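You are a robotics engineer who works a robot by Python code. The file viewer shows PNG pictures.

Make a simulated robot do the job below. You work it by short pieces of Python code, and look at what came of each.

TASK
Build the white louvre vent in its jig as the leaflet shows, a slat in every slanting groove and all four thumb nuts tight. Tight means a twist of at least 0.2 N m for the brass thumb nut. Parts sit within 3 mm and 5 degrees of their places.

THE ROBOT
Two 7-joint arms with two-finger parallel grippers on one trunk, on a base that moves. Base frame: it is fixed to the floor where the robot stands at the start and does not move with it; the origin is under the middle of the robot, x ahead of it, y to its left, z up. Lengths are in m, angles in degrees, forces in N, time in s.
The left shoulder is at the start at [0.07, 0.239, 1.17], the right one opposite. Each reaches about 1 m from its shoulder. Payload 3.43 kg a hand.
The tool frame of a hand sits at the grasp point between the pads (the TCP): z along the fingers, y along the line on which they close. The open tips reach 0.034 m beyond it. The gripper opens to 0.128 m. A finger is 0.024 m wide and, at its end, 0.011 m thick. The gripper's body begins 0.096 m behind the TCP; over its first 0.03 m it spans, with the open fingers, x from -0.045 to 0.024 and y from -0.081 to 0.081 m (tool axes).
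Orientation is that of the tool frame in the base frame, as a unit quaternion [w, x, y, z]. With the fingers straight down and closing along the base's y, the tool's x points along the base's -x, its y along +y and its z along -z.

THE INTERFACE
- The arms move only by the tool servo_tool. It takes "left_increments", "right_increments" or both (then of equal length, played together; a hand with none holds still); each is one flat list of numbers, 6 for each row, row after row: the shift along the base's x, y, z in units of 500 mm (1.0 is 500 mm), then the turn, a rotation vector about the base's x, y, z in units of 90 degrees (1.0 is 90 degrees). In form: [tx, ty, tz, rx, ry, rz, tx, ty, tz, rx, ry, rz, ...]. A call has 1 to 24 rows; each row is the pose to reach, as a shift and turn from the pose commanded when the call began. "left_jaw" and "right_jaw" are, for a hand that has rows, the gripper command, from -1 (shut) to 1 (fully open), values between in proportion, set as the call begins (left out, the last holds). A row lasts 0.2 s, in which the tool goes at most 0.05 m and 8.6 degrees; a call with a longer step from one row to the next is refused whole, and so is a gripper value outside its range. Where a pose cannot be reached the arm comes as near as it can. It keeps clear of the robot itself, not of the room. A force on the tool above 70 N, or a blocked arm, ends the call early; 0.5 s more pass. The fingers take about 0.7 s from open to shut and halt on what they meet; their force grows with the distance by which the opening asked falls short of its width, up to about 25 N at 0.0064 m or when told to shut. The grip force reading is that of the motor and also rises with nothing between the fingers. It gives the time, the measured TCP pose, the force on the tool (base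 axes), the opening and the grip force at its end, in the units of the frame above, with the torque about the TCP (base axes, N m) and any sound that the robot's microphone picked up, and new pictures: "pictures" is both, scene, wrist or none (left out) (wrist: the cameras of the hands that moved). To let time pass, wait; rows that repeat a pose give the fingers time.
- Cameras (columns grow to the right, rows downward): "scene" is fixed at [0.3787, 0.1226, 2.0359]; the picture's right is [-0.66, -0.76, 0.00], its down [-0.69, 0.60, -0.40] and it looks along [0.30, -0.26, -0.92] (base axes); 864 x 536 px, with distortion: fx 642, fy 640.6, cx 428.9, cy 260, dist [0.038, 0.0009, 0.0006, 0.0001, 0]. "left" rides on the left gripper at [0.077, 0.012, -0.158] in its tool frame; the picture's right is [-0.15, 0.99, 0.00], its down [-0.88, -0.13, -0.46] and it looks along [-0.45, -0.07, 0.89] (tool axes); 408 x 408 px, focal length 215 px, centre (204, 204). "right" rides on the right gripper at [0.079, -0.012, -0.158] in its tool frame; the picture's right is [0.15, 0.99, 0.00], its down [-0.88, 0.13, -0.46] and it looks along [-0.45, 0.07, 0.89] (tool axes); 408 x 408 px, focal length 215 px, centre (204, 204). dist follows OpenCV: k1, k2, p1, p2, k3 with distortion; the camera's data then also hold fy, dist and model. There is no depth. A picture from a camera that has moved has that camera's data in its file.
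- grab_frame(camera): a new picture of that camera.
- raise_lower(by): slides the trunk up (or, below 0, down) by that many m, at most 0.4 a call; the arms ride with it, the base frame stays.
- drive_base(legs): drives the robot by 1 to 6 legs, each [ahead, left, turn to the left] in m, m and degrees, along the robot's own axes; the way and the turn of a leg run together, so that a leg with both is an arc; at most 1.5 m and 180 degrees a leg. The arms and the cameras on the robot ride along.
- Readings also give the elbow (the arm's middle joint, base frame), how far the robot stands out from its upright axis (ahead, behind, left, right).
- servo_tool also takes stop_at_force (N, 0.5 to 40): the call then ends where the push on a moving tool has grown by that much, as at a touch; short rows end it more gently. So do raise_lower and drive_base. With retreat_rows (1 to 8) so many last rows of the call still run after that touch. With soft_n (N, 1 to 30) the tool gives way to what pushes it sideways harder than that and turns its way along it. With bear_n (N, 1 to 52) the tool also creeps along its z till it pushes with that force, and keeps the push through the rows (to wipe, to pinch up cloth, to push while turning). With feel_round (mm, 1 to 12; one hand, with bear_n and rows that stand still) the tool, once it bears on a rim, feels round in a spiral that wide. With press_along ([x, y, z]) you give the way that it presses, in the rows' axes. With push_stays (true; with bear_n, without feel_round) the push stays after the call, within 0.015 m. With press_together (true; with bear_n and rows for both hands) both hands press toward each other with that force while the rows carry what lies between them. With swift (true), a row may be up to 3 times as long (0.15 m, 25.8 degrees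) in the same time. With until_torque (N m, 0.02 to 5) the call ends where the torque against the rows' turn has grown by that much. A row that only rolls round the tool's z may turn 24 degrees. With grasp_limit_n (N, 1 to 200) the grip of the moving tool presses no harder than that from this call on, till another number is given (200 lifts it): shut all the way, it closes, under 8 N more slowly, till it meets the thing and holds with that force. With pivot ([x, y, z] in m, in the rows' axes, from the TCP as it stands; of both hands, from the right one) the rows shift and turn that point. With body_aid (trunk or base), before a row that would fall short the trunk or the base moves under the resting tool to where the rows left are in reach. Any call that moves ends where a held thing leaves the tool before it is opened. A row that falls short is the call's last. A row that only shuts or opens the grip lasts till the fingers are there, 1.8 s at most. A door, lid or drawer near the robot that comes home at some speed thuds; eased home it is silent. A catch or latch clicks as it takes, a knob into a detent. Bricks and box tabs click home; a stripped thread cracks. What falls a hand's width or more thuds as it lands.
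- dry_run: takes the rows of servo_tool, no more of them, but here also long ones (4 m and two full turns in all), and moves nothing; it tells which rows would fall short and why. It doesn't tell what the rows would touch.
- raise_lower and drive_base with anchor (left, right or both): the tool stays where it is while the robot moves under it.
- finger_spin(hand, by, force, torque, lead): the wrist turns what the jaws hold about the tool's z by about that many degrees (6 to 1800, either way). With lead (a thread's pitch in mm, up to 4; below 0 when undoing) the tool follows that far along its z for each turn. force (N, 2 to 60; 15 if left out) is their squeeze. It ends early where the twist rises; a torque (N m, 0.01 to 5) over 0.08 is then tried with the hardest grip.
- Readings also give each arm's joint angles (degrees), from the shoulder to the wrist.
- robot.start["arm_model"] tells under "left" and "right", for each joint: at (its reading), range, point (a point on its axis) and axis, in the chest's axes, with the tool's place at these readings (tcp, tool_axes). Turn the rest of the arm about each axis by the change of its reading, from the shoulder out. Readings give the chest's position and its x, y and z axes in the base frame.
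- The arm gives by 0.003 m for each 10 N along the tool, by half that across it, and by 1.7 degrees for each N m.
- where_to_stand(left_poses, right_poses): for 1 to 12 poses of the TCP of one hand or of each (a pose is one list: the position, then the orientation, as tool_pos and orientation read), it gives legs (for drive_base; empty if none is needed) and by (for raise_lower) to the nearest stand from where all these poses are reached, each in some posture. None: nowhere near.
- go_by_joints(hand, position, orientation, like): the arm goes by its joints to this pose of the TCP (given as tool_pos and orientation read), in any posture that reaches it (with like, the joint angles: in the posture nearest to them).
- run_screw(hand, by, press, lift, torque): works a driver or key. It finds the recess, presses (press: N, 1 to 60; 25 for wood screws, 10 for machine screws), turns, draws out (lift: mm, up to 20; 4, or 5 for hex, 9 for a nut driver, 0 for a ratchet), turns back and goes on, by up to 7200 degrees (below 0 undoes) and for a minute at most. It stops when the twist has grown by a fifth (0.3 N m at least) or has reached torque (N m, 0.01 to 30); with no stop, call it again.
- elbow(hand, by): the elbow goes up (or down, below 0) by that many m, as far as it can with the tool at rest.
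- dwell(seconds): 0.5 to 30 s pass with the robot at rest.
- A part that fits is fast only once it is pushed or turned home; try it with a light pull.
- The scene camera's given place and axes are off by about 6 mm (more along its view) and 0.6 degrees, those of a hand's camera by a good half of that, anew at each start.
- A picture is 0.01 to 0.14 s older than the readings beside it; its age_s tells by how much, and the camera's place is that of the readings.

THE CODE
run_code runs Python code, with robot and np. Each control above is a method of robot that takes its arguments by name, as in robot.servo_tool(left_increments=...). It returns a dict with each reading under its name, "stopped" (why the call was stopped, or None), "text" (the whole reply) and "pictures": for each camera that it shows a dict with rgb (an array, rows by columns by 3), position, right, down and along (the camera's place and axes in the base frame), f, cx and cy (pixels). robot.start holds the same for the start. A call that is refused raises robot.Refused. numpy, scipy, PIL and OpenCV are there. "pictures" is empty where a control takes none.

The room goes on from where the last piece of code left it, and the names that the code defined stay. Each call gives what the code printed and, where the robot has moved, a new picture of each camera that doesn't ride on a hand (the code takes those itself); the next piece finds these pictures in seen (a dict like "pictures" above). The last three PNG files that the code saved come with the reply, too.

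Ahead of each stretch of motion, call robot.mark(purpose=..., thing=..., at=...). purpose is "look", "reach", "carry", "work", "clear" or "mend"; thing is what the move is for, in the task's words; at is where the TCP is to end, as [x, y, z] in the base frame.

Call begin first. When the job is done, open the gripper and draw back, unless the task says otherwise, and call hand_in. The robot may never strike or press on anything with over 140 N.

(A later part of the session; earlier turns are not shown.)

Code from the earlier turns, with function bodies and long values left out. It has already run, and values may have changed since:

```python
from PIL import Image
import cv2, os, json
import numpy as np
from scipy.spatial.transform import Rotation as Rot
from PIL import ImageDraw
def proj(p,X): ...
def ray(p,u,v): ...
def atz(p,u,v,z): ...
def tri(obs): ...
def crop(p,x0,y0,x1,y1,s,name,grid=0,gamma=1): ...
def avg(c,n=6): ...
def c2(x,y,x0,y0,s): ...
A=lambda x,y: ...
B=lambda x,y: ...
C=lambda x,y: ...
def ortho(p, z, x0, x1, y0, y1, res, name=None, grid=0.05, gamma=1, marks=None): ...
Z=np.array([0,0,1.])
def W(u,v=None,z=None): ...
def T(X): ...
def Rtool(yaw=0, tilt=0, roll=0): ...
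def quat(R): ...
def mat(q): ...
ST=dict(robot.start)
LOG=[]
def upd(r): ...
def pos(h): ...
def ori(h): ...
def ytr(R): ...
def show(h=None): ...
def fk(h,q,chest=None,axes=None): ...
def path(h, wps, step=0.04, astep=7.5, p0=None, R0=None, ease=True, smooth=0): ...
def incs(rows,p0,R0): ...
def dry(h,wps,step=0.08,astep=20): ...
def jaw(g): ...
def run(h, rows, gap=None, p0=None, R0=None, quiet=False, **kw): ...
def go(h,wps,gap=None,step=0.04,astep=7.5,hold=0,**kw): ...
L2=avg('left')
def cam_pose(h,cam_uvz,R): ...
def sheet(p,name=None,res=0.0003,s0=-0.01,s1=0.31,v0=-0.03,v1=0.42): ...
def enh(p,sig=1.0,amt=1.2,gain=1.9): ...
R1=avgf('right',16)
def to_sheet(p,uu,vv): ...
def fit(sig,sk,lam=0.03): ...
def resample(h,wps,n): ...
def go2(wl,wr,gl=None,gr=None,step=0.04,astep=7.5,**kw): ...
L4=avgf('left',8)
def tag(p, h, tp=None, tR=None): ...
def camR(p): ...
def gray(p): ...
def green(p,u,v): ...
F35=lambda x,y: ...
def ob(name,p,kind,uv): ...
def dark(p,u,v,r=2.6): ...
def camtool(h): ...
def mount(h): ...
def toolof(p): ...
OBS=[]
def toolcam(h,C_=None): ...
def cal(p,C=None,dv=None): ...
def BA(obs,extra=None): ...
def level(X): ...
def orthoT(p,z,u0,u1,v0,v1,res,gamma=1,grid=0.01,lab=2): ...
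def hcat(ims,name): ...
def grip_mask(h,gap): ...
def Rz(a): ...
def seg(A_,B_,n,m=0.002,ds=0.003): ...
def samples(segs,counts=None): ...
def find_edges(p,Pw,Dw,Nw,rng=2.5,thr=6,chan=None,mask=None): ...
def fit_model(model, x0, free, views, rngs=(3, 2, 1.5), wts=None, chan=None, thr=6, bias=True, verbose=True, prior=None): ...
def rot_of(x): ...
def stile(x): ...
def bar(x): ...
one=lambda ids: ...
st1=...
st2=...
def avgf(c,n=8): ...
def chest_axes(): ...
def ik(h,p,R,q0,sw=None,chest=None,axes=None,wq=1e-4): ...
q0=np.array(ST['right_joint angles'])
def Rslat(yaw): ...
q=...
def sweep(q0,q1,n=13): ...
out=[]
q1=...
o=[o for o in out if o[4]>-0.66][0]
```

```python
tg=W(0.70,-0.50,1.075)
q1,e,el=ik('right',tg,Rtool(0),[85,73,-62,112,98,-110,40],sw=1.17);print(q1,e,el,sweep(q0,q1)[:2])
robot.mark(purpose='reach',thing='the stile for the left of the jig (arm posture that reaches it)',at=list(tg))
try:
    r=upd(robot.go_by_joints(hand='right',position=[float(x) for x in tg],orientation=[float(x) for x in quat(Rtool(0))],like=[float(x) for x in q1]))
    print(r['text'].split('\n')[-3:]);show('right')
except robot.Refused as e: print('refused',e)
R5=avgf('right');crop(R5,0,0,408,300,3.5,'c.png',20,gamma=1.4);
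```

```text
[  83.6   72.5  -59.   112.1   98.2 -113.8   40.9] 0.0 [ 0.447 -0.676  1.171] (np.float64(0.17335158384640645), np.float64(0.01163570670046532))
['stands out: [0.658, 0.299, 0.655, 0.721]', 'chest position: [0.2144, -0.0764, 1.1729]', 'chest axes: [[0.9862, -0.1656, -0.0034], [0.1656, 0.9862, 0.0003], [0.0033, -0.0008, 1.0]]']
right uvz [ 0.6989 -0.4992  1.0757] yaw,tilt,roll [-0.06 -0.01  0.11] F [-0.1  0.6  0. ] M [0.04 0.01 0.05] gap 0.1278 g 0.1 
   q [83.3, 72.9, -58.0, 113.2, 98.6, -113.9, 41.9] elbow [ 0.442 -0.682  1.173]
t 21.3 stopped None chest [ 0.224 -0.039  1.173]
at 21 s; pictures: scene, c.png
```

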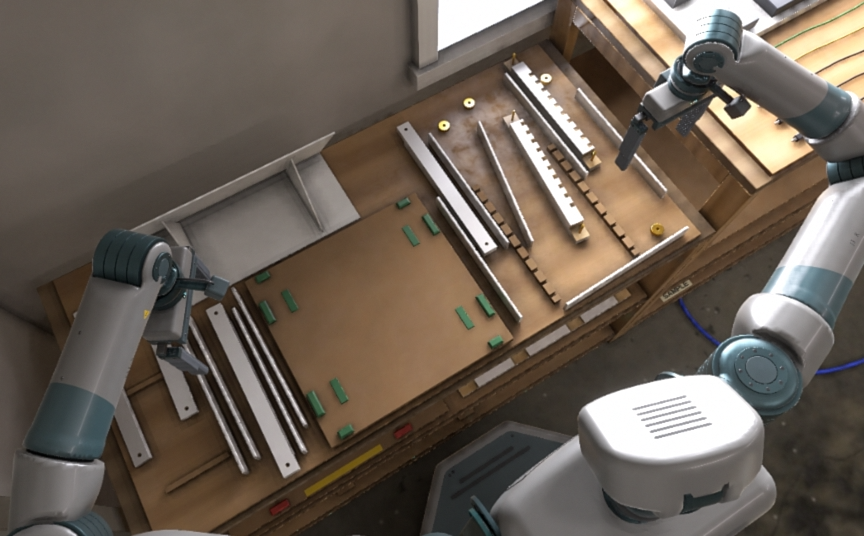

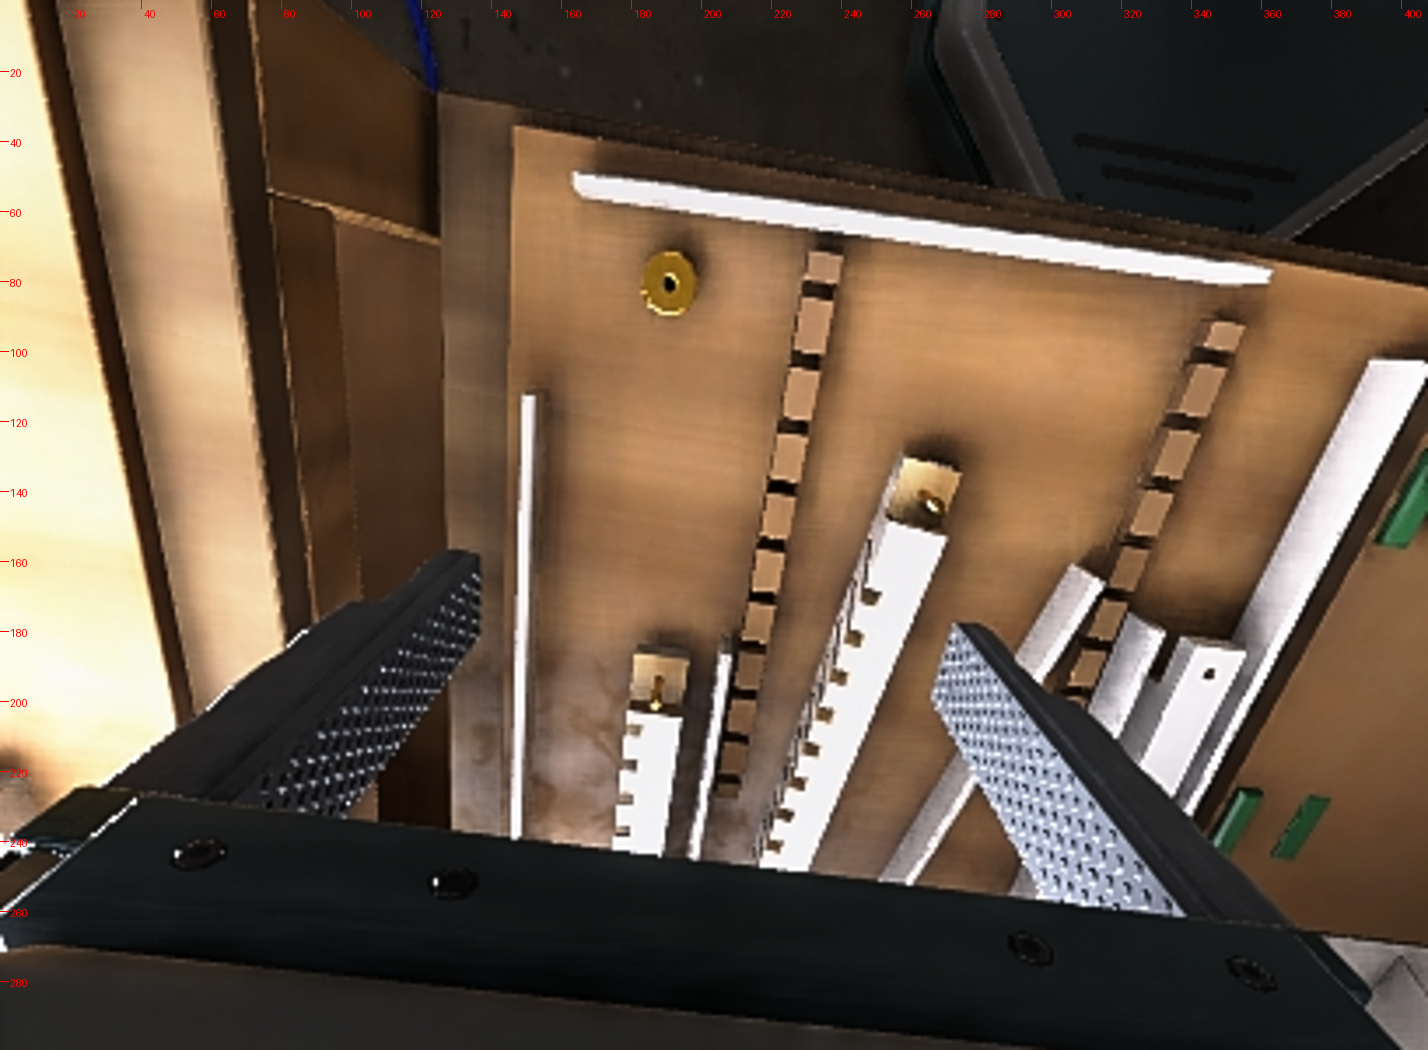

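```python
def fingerview(p,h,side):
    q=toolcam(h);res=0.0001
    ys=side*np.arange(0.055,0.10,res);zs=np.arange(-0.04,0.04,res)
    Zz,Yy=np.meshgrid(zs,ys,indexing='ij')
    uv=proj(q,np.stack([np.full(Zz.size,0.012),Yy.ravel(),Zz.ravel()],-1)).astype(np.float32)
    rgb=(255*(p['rgb']/255.)**0.7).astype(np.uint8)
    im=Image.fromarray(cv2.remap(rgb,uv[:,0].reshape(Zz.shape),uv[:,1].reshape(Zz.shape),cv2.INTER_CUBIC));d=ImageDraw.Draw(im,'RGBA')
    for k in range(0,35,5):
        x=(0.064+k/1000-0.055)/res;d.line([(x,0),(x,800)],fill=(255,0,0,90));d.text((x+2,2),str(k),fill=(255,0,0))
    for k in range(0,75,5):
        y=(0.034-k/1000+0.04)/res;d.line([(0,y),(450,y)],fill=(255,0,0,60));d.text((2,y),str(k),fill=(255,0,0))
    return im
hcat([fingerview(R1,'right',-1),fingerview(R1,'right',1),fingerview(L2,'left',1),fingerview(L4,'left',-1)],'a.png')
ob('railR_n',R5,'d',F35(1210,673));ob('nut4',R5,'d',F35(669,284));ob('iRf',R5,'g',F35(1301,826))
XB=BA(OBS,level)
```

```text
scene [ 4.1  2.9 -0.9] [ 0.12 -0.11 -0.04]
left [-0.7  0.3  2.4] [0.13 0.12 0.11]
right [ 0.8  4.7 -0.9] [-0.62 -0.2   0.08]
cov1_f [1.0521 0.5568 0.8228] s0.0 l0.0
cov2_f [1.0867 0.4453 0.8135] s0.0 l0.0
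cov2_n [0.7743 0.4518 0.828 ] s0.0 l0.0
iLf [0.8668 0.1963 0.827 ] s0.0 l0.1 l0.0 l0.1 l0.1
iLn [0.6566 0.1967 0.8271] s0.0 l0.0
iRf [ 0.8663 -0.0837  0.827 ] s0.1 l0.1 l0.1 l0.0 r0.1
iRn [ 0.6561 -0.0834  0.8271] s0.1 l0.1 l0.1 l0.1 r0.1
nut1 [ 1.0678 -0.2897  0.8234] s0.0 l0.0
nut2 [ 1.0912 -0.3719  0.8234] s0.1 l0.2
nut3 [ 1.0564 -0.5633  0.8233] s0.1 r0.1
nut4 [ 0.6142 -0.5343  0.8234] s0.1 r0.1 r0.1
railL_f [0.9126 0.33   0.8408] s0.0 l0.1 l0.1
railL_n [0.5842 0.3355 0.8408] s0.1 l0.1 l0.1
railR_f [ 1.0923 -0.2048  0.8408] s0.0 l0.1
railR_n [ 0.7643 -0.204   0.8408] s0.1 l0.1 r0.0 r0.1
view shifts mm [[-0.1, 0.1, -0.4], [0.4, 0.2, 0.2], [0.1, -0.3, 0.3], [0.1, -0.2, 0.3], [0.1, 0.1, -0.4], [-0.0, 0.3, 0.2], [-0.1, -0.1, -0.1], [-0.5, -0.0, -0.1]]
left [[0.1, -0.3], [-0.1, 0.8], [-0.4, -0.7], [0.3, 0.4]]
right [[0.2, -0.4], [0.3, 0.5], [-0.3, -0.3], [-0.1, 0.3]]
at 21 s; pictures: a.png
```

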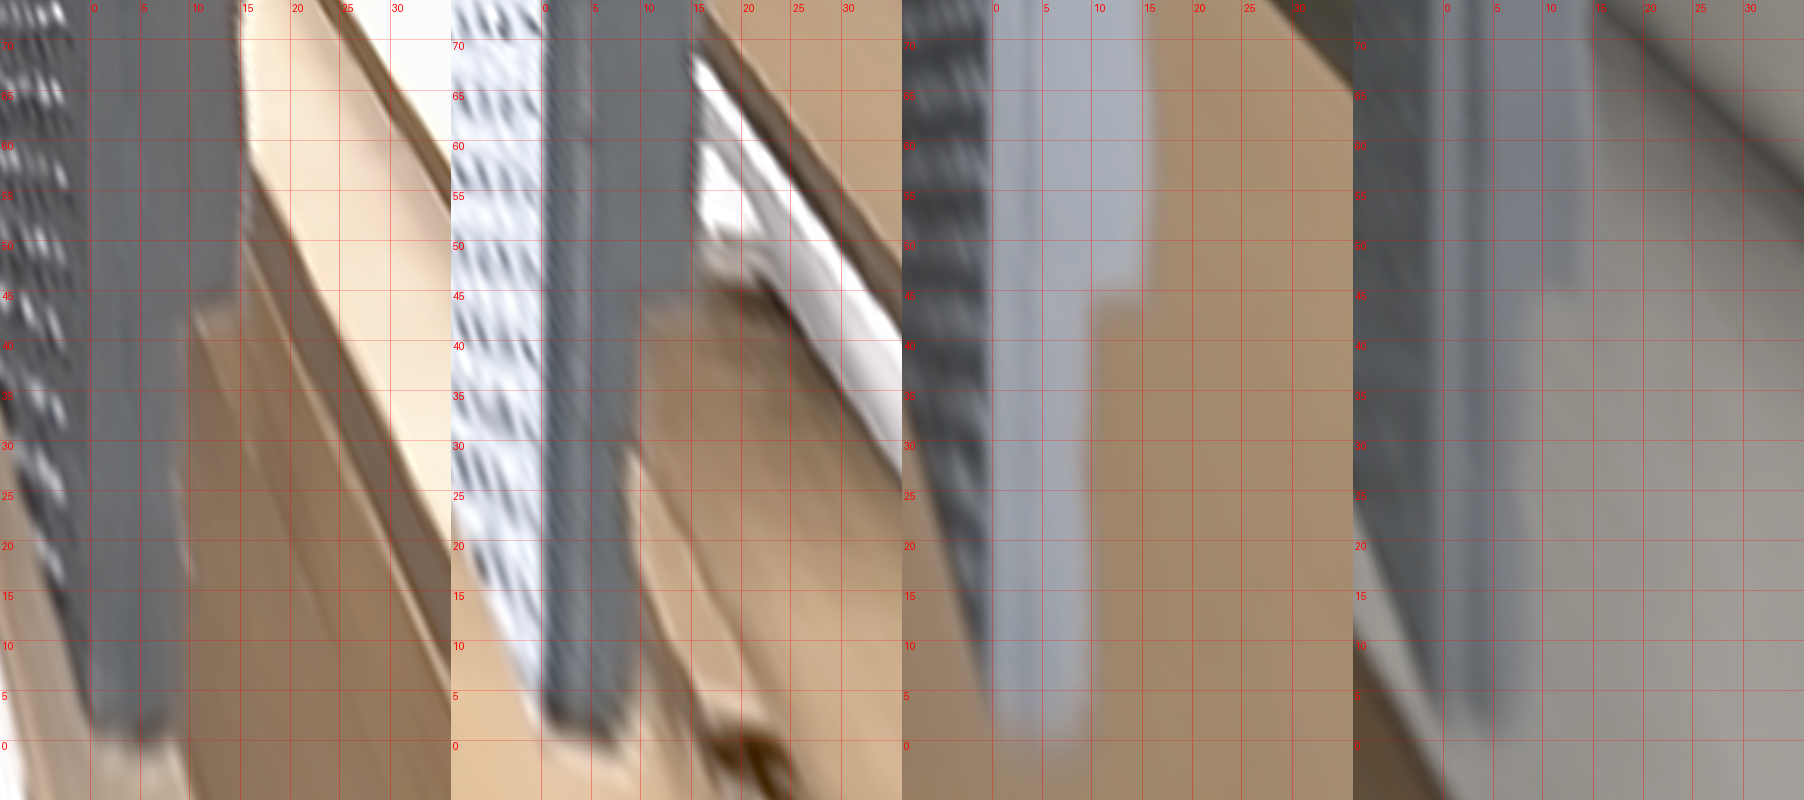

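```python
def curve(h,wps,step=0.04,astep=7.5,p0=None,R0=None,rad=0.04,slow_end=True):
    # like path, but corners are rounded and the last row is short
    p=pos(h) if p0 is None else p0;R=ori(h) if R0 is None else R0
    fine=path(h,wps,step/10,astep/10,p,R)
    P_=np.array([p]+[r[0] for r in fine]);Q=Rot.from_matrix(np.array([R]+[r[1] for r in fine]))
    n=len(P_)-1;k=int(round(rad/step*10));out=[]
    m=max(1,int(np.ceil((n+(5 if slow_end else 0))/10)))
    ts=np.arange(1,m+1)/m*(n+(5 if slow_end else 0))
    if slow_end: ts=np.where(ts>n-5,n-5+(ts-n+5)/2,ts)
    for t in np.clip(np.round(ts).astype(int),1,n):
        w=min(k,t,n-t);out.append((P_[t-w:t+w+1].mean(0),Q[t-w:t+w+1].mean().as_matrix() if w else Q[t].as_matrix()))
    return out
def fly(h,wps,gap=None,step=0.042,astep=7.6,rad=0.03,p0=None,R0=None,hold=0,check=True,**kw):
    p0=pos(h) if p0 is None else p0;R0=ori(h) if R0 is None else R0
    rows=curve(h,wps,step,astep,p0,R0,rad)
    if check:
        sub=rows[::-1][::int(np.ceil(len(rows)/24))][::-1]
        t=robot.dry_run(**{h+'_increments':incs(sub,p0,R0)})['text']
        if 'every row is in reach' not in t: raise RuntimeError(t)
    rows+=[rows[-1]]*hold
    return run(h,rows,gap,p0,R0,**kw)
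def look(h,n=4):
    p=avgf(h,n);t,R=toolof(p);return p,t,R
robot.mark(purpose='reach',thing='the stile for the left of the jig',at=list(W(0.9745,-0.5175,0.858)))
fly('right',[((0.93,-0.515,0.97),Rtool(-0.16)),((0.9745,-0.5175,0.90),Rtool(-0.16))],gap=0.040);show('right')
Rp,tp,Rr=look('right');print(T(tp),ytr(Rr))
x=fit_model(stile,st2,['u','v','yaw'],[Rp],wts=one)
crop(Rp,0,0,408,300,3.5,'c.png',20,gamma=1.4);
```

```text
>> ["right joints allow a turn about the tool's z of: [160.0, -180.0]"]
right uvz [ 0.9748 -0.5189  0.8981] yaw,tilt,roll [-0.06 -0.01  0.11] F [ 0.8 -0.1 -0.4] M [-0.01  0.02  0.03] gap 0.0397 g 0.0 
   q [81.8, 41.3, -75.9, 50.7, 79.9, -92.5, 8.6] elbow [ 0.633 -0.535  1.129]
t 23.7 stopped None chest [ 0.226 -0.039  1.169]
[ 0.97528439 -0.51729654  0.89921732] [-0.02  0.06  0.2 ]
{'u': 0.9749, 'v': -0.5162, 'yaw': -0.17} bias [-0.36] n [111] med 0.12
at 24 s; pictures: scene, c.png
```

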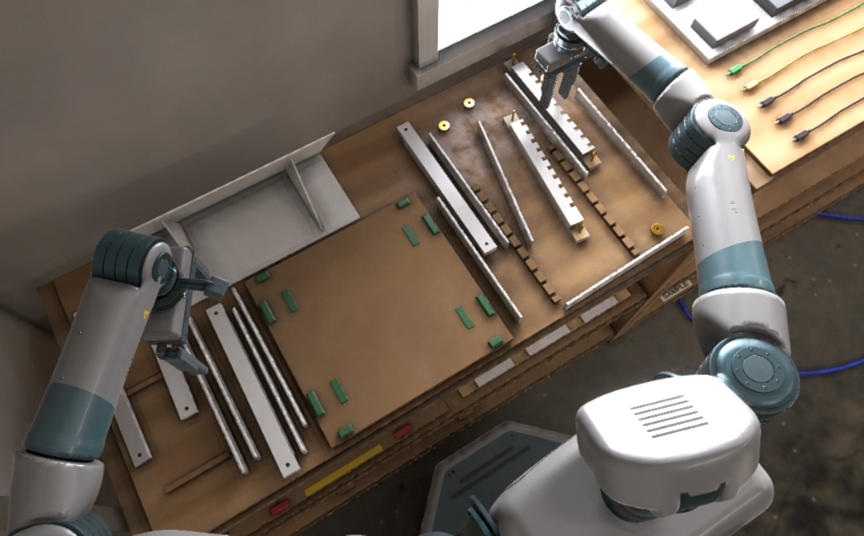

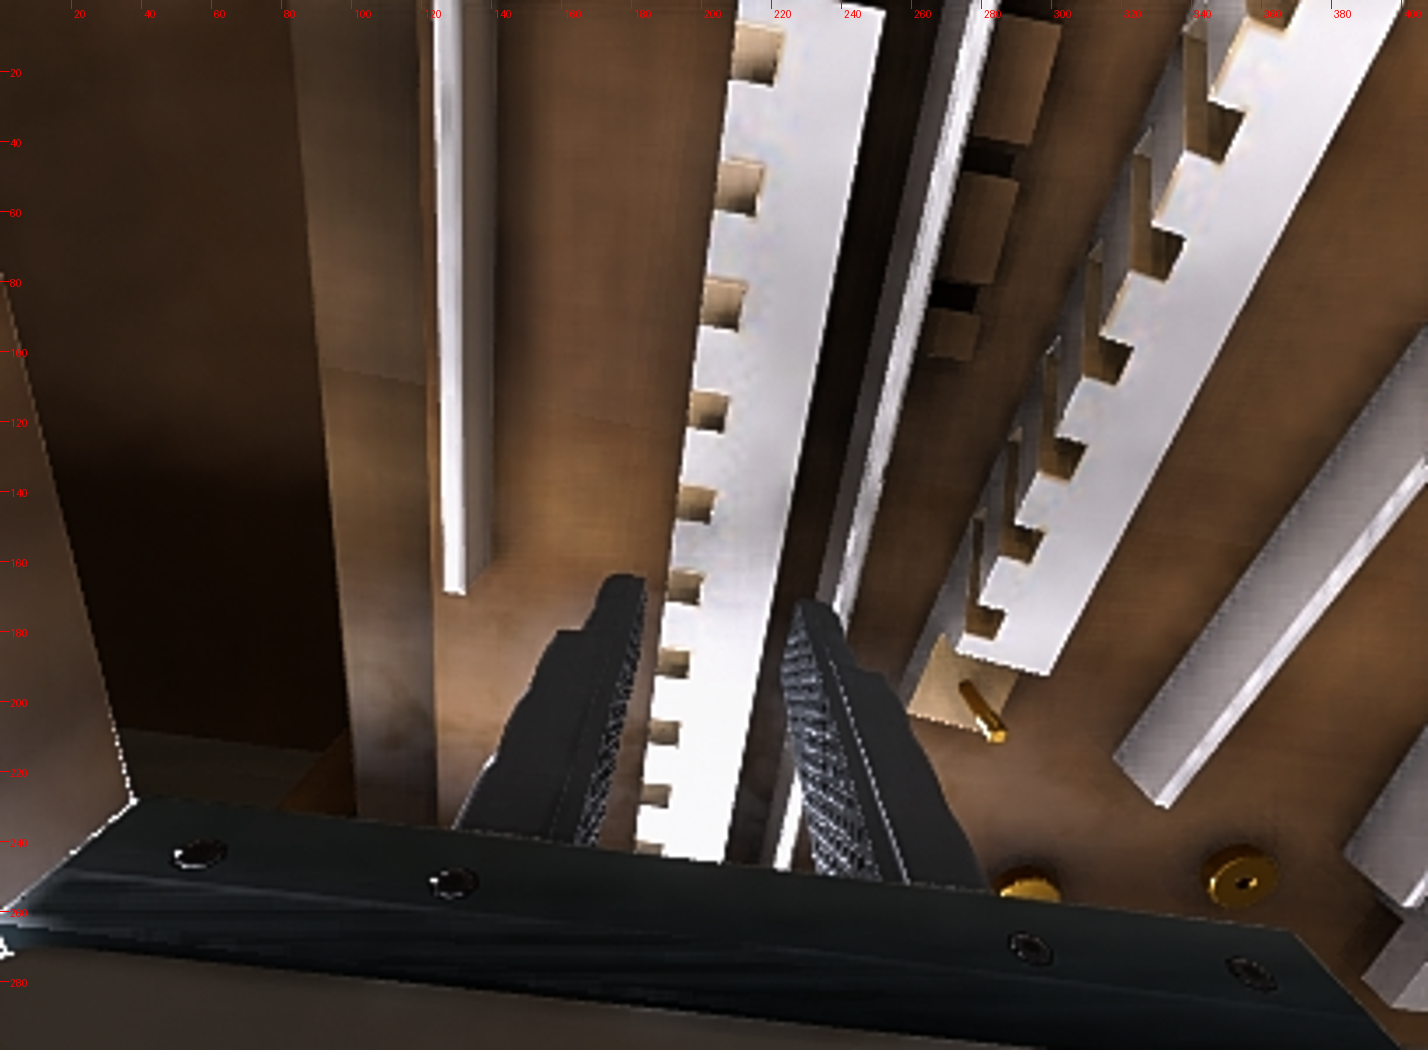

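```python
Rp=avgf('right',16);R6=Rp
x1=fit_model(stile,st1,['u','v','yaw'],[Rp],wts=one)
def plane_view(p,o,ex,ey,x0,x1,y0,y1,res,gamma=0.8,grid=0.005):
    # o,ex,ey in bench frame; image right=ex, image up=ey
    q=cal(p);xs=np.arange(x0,x1,res);ys=np.arange(y1,y0,-res);Yy,Xx=np.meshgrid(ys,xs,indexing='ij')
    uv=proj(q,W(np.array(o)+Xx.reshape(-1,1)*np.array(ex)+Yy.reshape(-1,1)*np.array(ey))).astype(np.float32)
    rgb=(255*(p['rgb']/255.)**gamma).astype(np.uint8)
    im=Image.fromarray(cv2.remap(rgb,uv[:,0].reshape(Xx.shape),uv[:,1].reshape(Xx.shape),cv2.INTER_CUBIC));d=ImageDraw.Draw(im,'RGBA')
    if grid:
        for k in range(int(np.ceil(x0/grid)),int(np.floor(x1/grid))+1):
            X_=(k*grid-x0)/res;d.line([(X_,0),(X_,im.height)],fill=(0,200,255,50));d.text((X_+2,2),'%g'%round(k*grid*1000),fill=(255,0,0))
        for k in range(int(np.ceil(y0/grid)),int(np.floor(y1/grid))+1):
            Y_=(y1-k*grid)/res;d.line([(0,Y_),(im.width,Y_)],fill=(0,200,255,50));d.text((2,Y_),'%g'%round(k*grid*1000),fill=(255,0,0))
    return im
Rx=Rz(x1['yaw']);o=np.array([x1['u'],x1['v'],x1['z']])+Rx@[0,-0.016,0]
plane_view(Rp,o,Rx[:,0],Z,0.0,0.18,-0.04,0.01,0.0001).save('a.png')
Rx=Rz(x['yaw']);o=np.array([x['u'],x['v'],x['z']])
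plane_view(Rp,o,Rx[:,0],Rx[:,1],-0.135,-0.03,-0.025,0.045,0.00006,gamma=1.5).save('b.png')
crop(Rp,100,130,380,260,6,'c.png',10,gamma=0.9);
```

```text
{'u': 0.8453, 'v': -0.4075, 'yaw': -7.08} bias [-0.27] n [79] med 0.07
at 24 s; pictures: a.png, b.png, c.png
```

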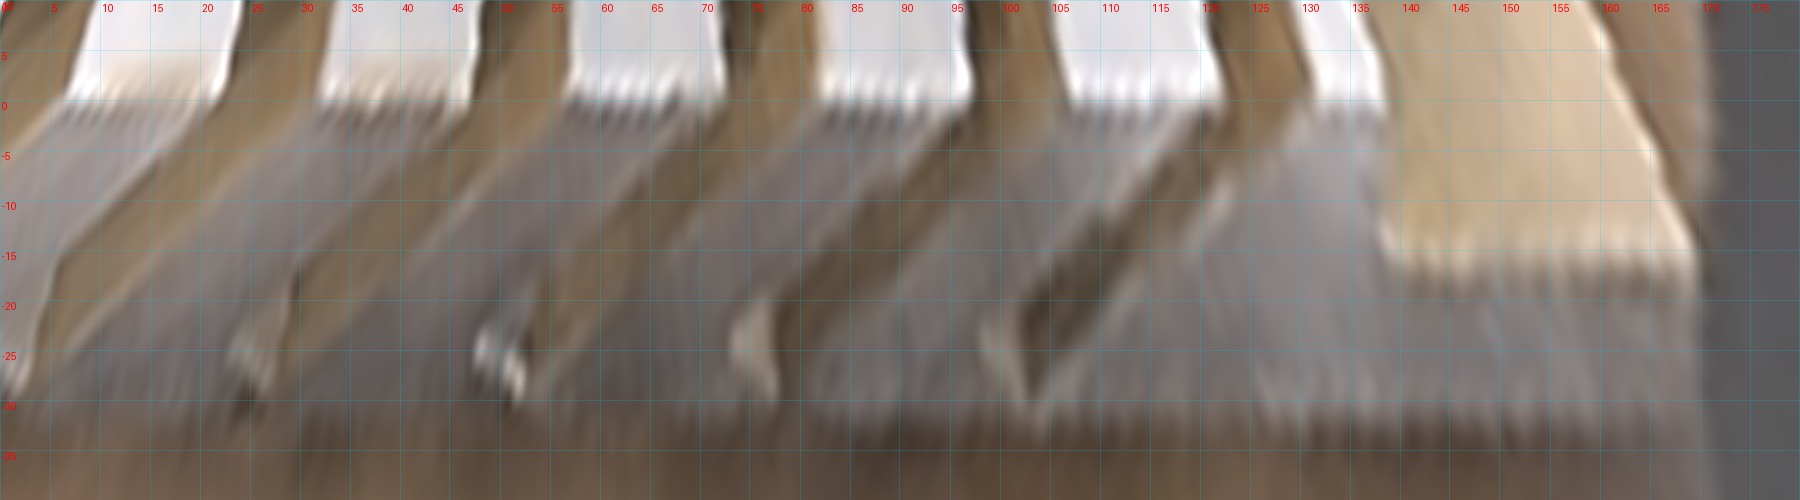

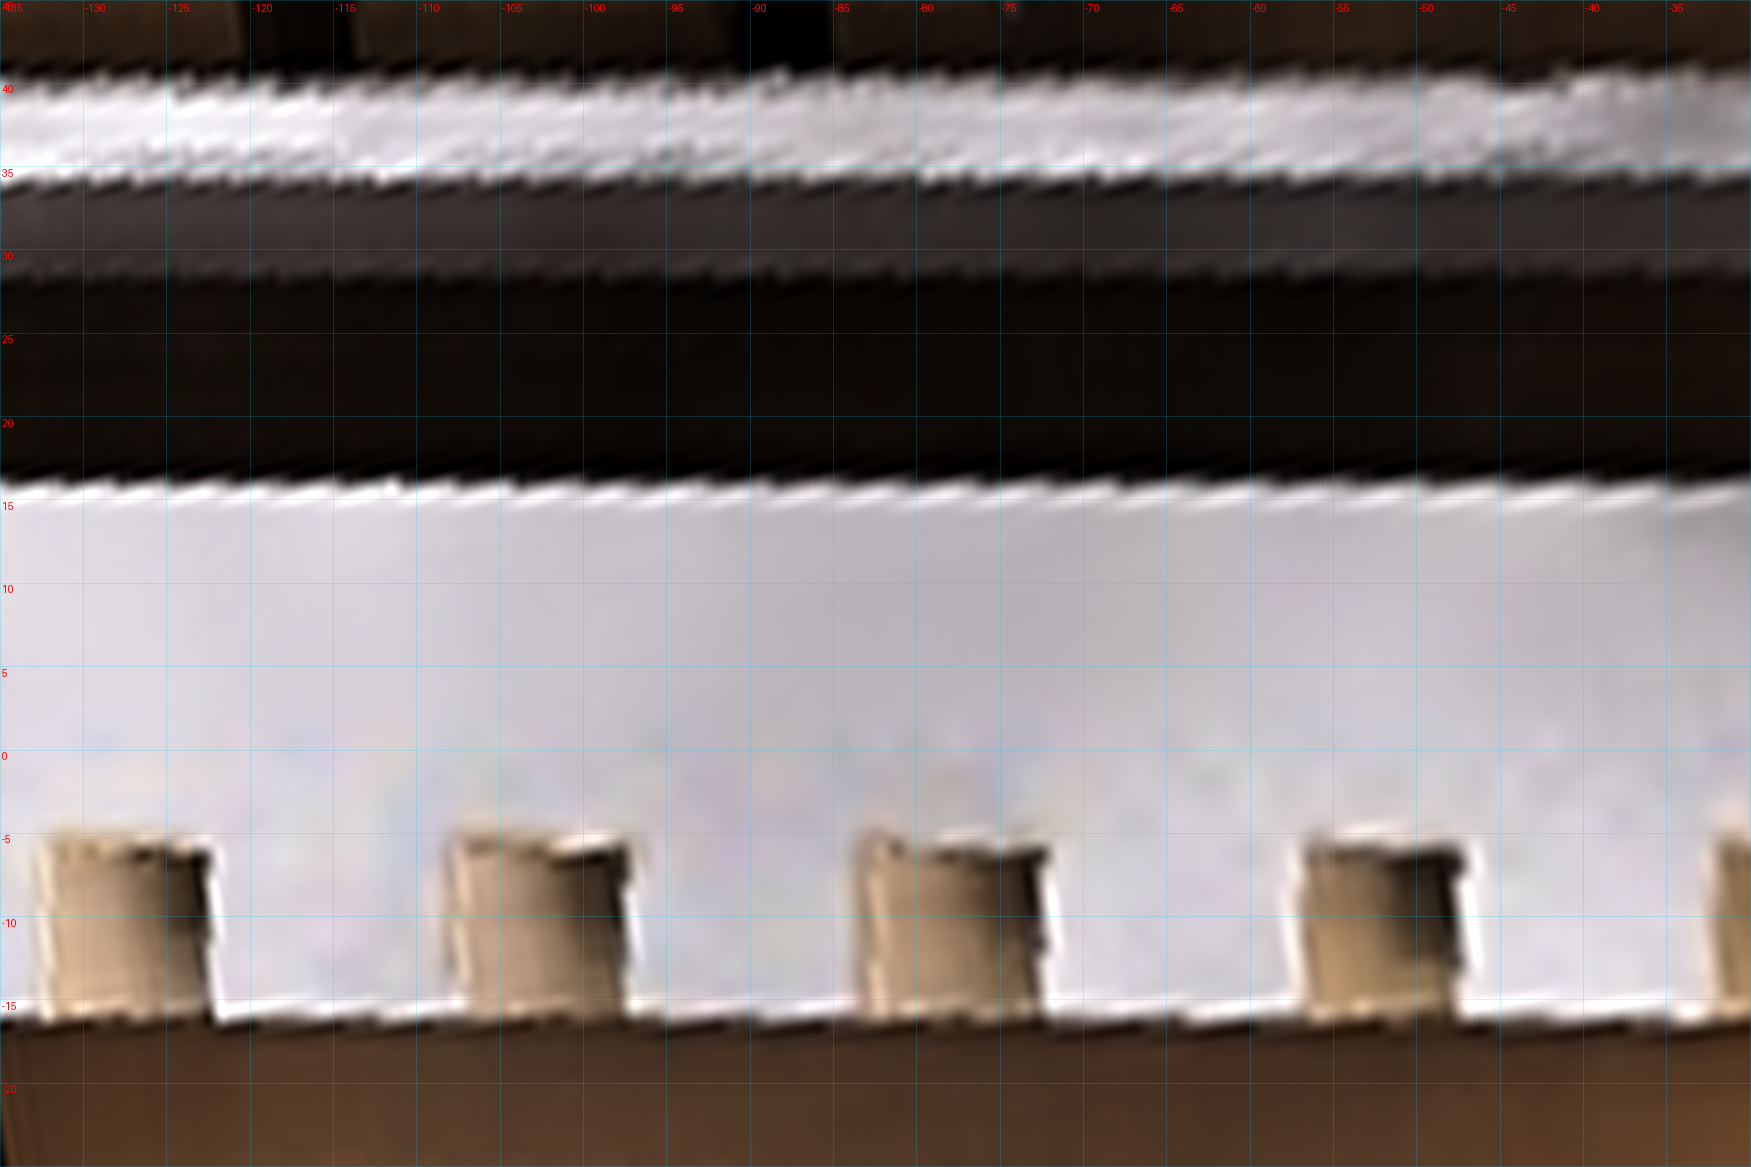

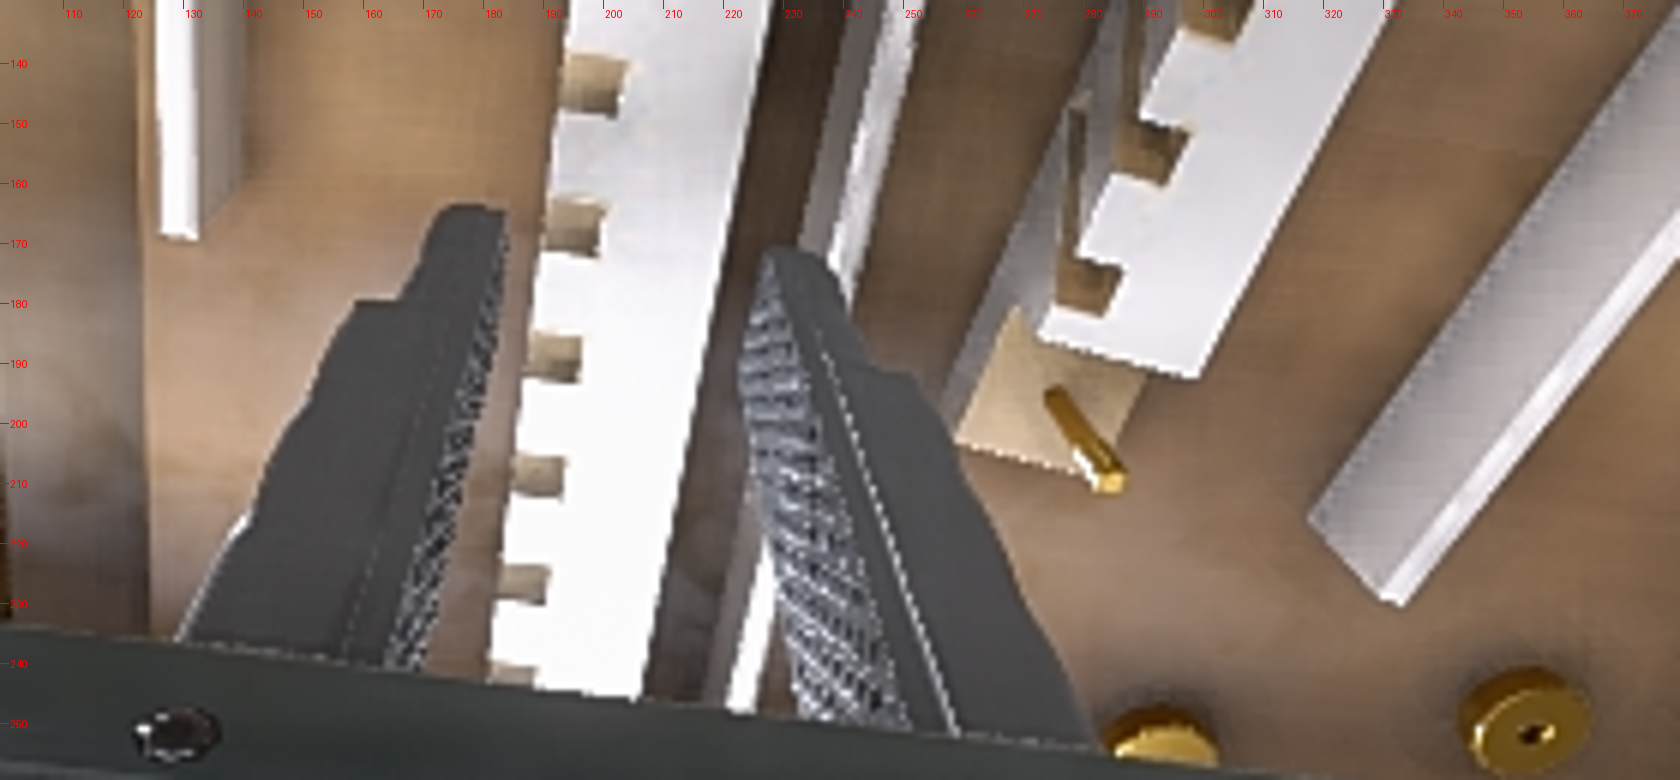

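```python
def shift(h,d,n=1,gap=None,rv=(0,0,0),hold=0,**kw):
    # relative move in bench axes from the commanded pose
    d=W(np.array(d,float));rv=W(np.array(rv,float));inc=[]
    for k in list(range(1,n+1))+[n]*hold: inc+=list(d*k/n/0.5)+list(rv*k/n/90)
    a={h+'_increments':[float(x) for x in inc]}
    if gap is not None:a[h+'_jaw']=jaw(gap)
    a.update(kw);r=upd(robot.servo_tool(**a));LOG.append((h,r['text']))
    extra=[l for l in r['text'].split('\n') if not any(l.startswith(x) for x in('clock','left_','right_','left joints','right joints','trunk travel','robot x','stands out','chest'))]
    if extra: print('  >>',extra)
    return r
tgt=np.array([x['u'],x['v'],0.857])
run('right',path('right',[(tgt+[0,0,0.02],Rtool(-0.17)),(tgt,Rtool(-0.17))],0.011,7,tp,Rr),None,tp,Rr,stop_at_force=8);show('right')
if not ST['stopped']:
    shift('right',(0,0,0),gap=0);show('right')
Rp,tp,Rr=look('right');print(T(tp),ytr(Rr))
x=fit_model(stile,x,['u','v','yaw'],[Rp],wts=one)
crop(Rp,0,0,408,300,3.5,'c.png',20,gamma=1.2);
```

```text
>> ["right joints allow a turn about the tool's z of: [160.0, -180.0]"]
right uvz [ 0.9754 -0.5179  0.8569] yaw,tilt,roll [-0.06 -0.32 -0.26] F [ 0.  -0.6 -0.5] M [ 0.   -0.01  0.03] gap 0.0397 g 0.0 
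   q [78.4, 40.2, -75.7, 48.8, 78.6, -89.3, 7.8] elbow [ 0.636 -0.526  1.105]
t 25.8 stopped None chest [ 0.227 -0.039  1.169]
right uvz [ 0.9749 -0.5175  0.8568] yaw,tilt,roll [-0.06 -0.32 -0.26] F [ 1.1 -0.2  0.5] M [-0.04  0.01 -0.03] gap 0.0317 g 25.2 
   q [78.4, 40.3, -75.7, 49.1, 78.6, -89.3, 8.0] elbow [ 0.633 -0.529  1.108]
t 26.4 stopped None chest [ 0.227 -0.039  1.169]
[ 0.9751745  -0.51727357  0.8553877 ] [-0.09 -0.17 -0.42]
{'u': 0.9734, 'v': -0.5172, 'yaw': -0.17} bias [-0.66] n [65] med 0.12
at 26 s; pictures: scene, c.png
```

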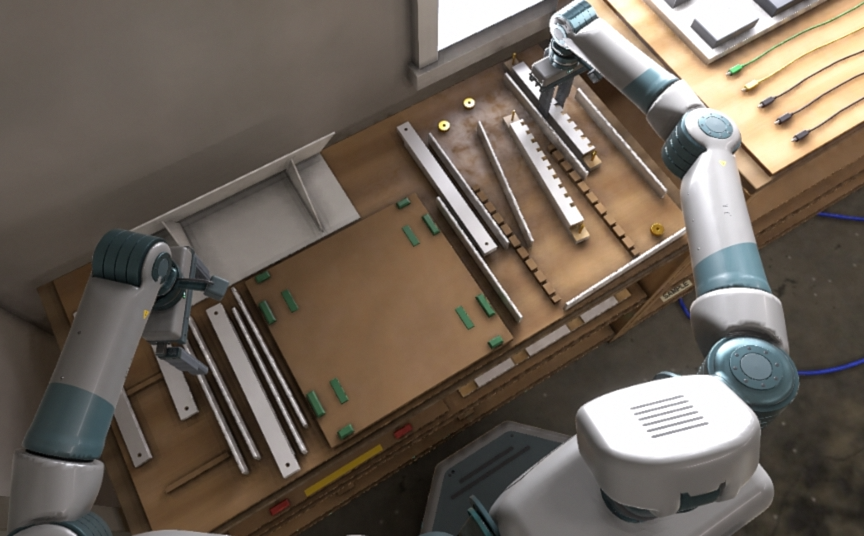

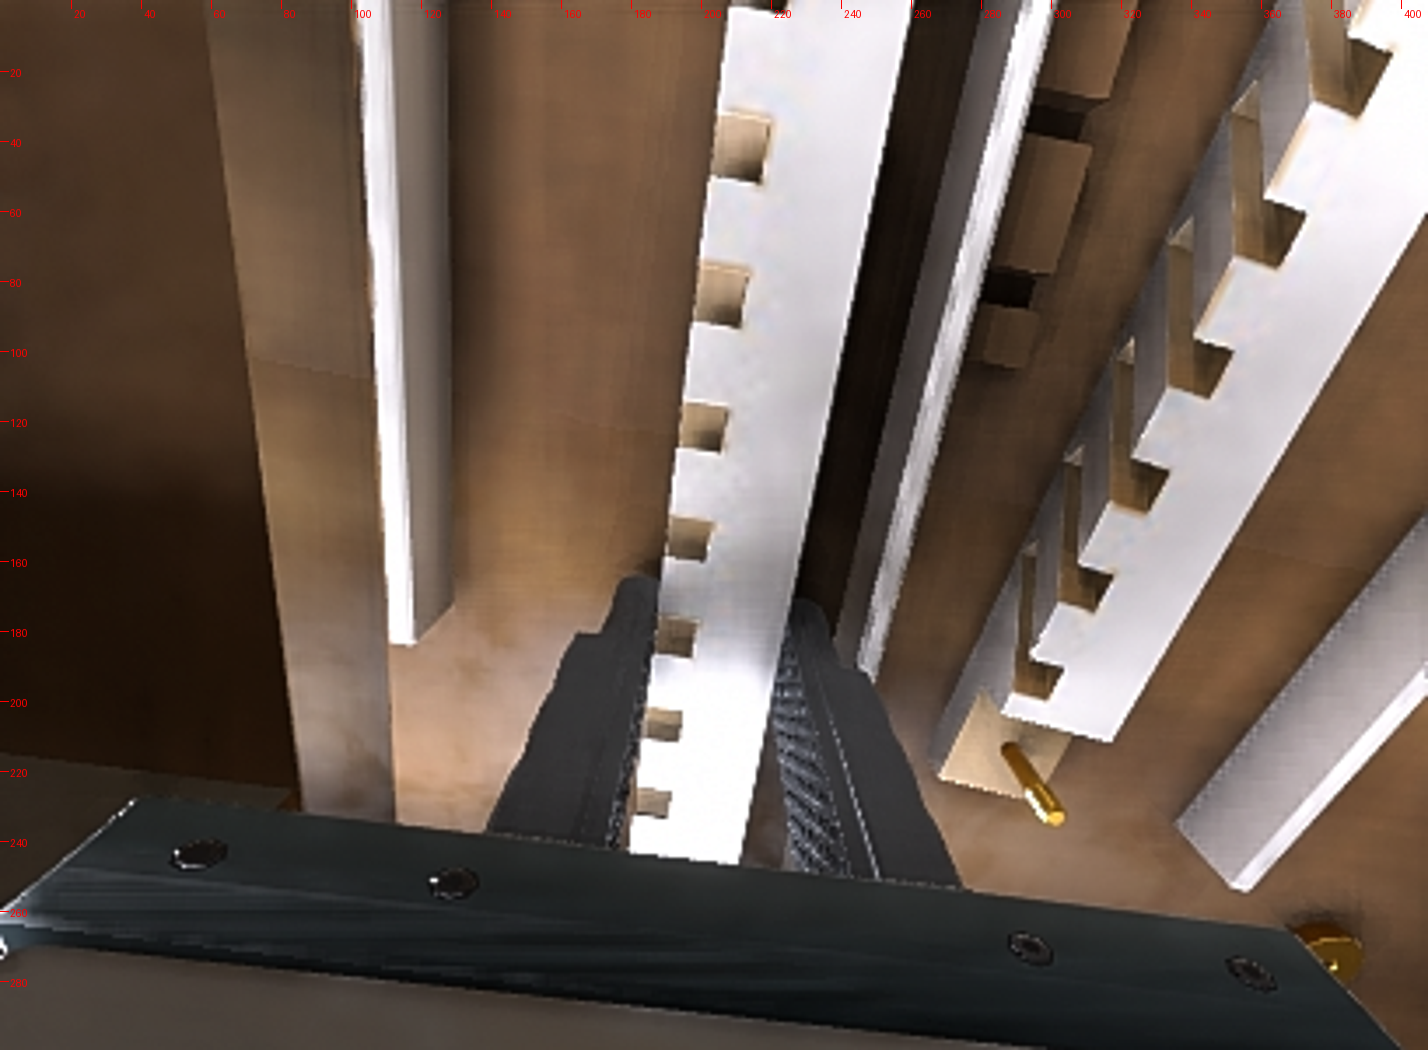

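```python
def fly2(wl,wr,gl=None,gr=None,bl=None,br=None,step=0.042,astep=7.6,rad=0.03,delay=(0,0),**kw):
    base={'left':bl or (pos('left'),ori('left')),'right':br or (pos('right'),ori('right'))}
    rows={h:[base[h]]*dl+curve(h,w,step,astep,*base[h],rad) for h,w,dl in (('left',wl,delay[0]),('right',wr,delay[1]))}
    n=max(len(r) for r in rows.values())
    for h in rows: rows[h]+=[rows[h][-1]]*(n-len(rows[h]))
    k=int(np.ceil(n/24));sz=int(np.ceil(n/k))
    t=robot.dry_run(**{h+'_increments':incs(rows[h][::-1][::k][::-1],*base[h]) for h in rows})['text']
    if 'every row is in reach' not in t: raise RuntimeError(t)
    for i in range(0,n,sz):
        a={h+'_increments':incs(rows[h][i:i+sz],*base[h]) for h in rows}
        if i==0:
            if gl is not None:a['left_jaw']=jaw(gl)
            if gr is not None:a['right_jaw']=jaw(gr)
        a.update(kw);r=upd(robot.servo_tool(**a))
        extra=[l for l in r['text'].split('\n') if not any(l.startswith(x) for x in('clock','left_','right_','left joints','right joints','trunk travel','robot x','stands out','chest'))]
        if extra: print('  >>',extra)
        if r['stopped']:break
        base={h:rows[h][min(i+sz,n)-1] for h in rows}
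    return r
JU,JV,JY=0.7614,0.0564,-0.1
wl=[((0.84,0.44,1.0),Rtool(0))]
wr=[((0.975,-0.5175,0.94),Rtool(JY)),((0.78,-0.2,0.96),None),((JU,JV+0.164,0.95),None),((JU,JV+0.164,0.90),None)]
robot.mark(purpose='carry',thing='the left stile into the jig',at=list(W(JU,JV+0.164,0.869)))
fly2(wl,wr);show();print(ST['stands out'])
Rp,tp,Rr=look('right',8);print(T(tp),ytr(Rr));Lp=avgf('left')
crop(Rp,0,0,408,300,3.5,'c.png',20,gamma=0.9);crop(Lp,0,0,408,300,3.5,'b.png',20,gamma=0.9);
```

```text
left uvz [0.8398 0.4403 1.0006] yaw,tilt,roll [-0.06  0.1   0.12] F [ 0.2  0.1 -0.1] M [-0.02  0.03  0.  ] gap 0.1281 g 0.1 
   q [102.1, 61.1, -97.1, 88.5, -84.7, 93.4, -153.0] elbow [0.521 0.56  1.215]
right uvz [0.7623 0.221  0.8989] yaw,tilt,roll [-0.06  0.13 -0.22] F [-0.  -0.3 -2.3] M [ 0.01 -0.03  0.  ] gap 0.0317 g 25.4 
   q [83.2, -18.3, -86.2, 65.2, 81.2, -92.7, 83.3] elbow [ 0.684 -0.113  1.128]
t 32.5 stopped None chest [ 0.227 -0.036  1.171]
[0.672, 0.299, 0.675, 0.312]
[0.76477518 0.21993721 0.8982924 ] [-0.07  0.31 -0.19]
at 33 s; pictures: scene, c.png, b.png
```

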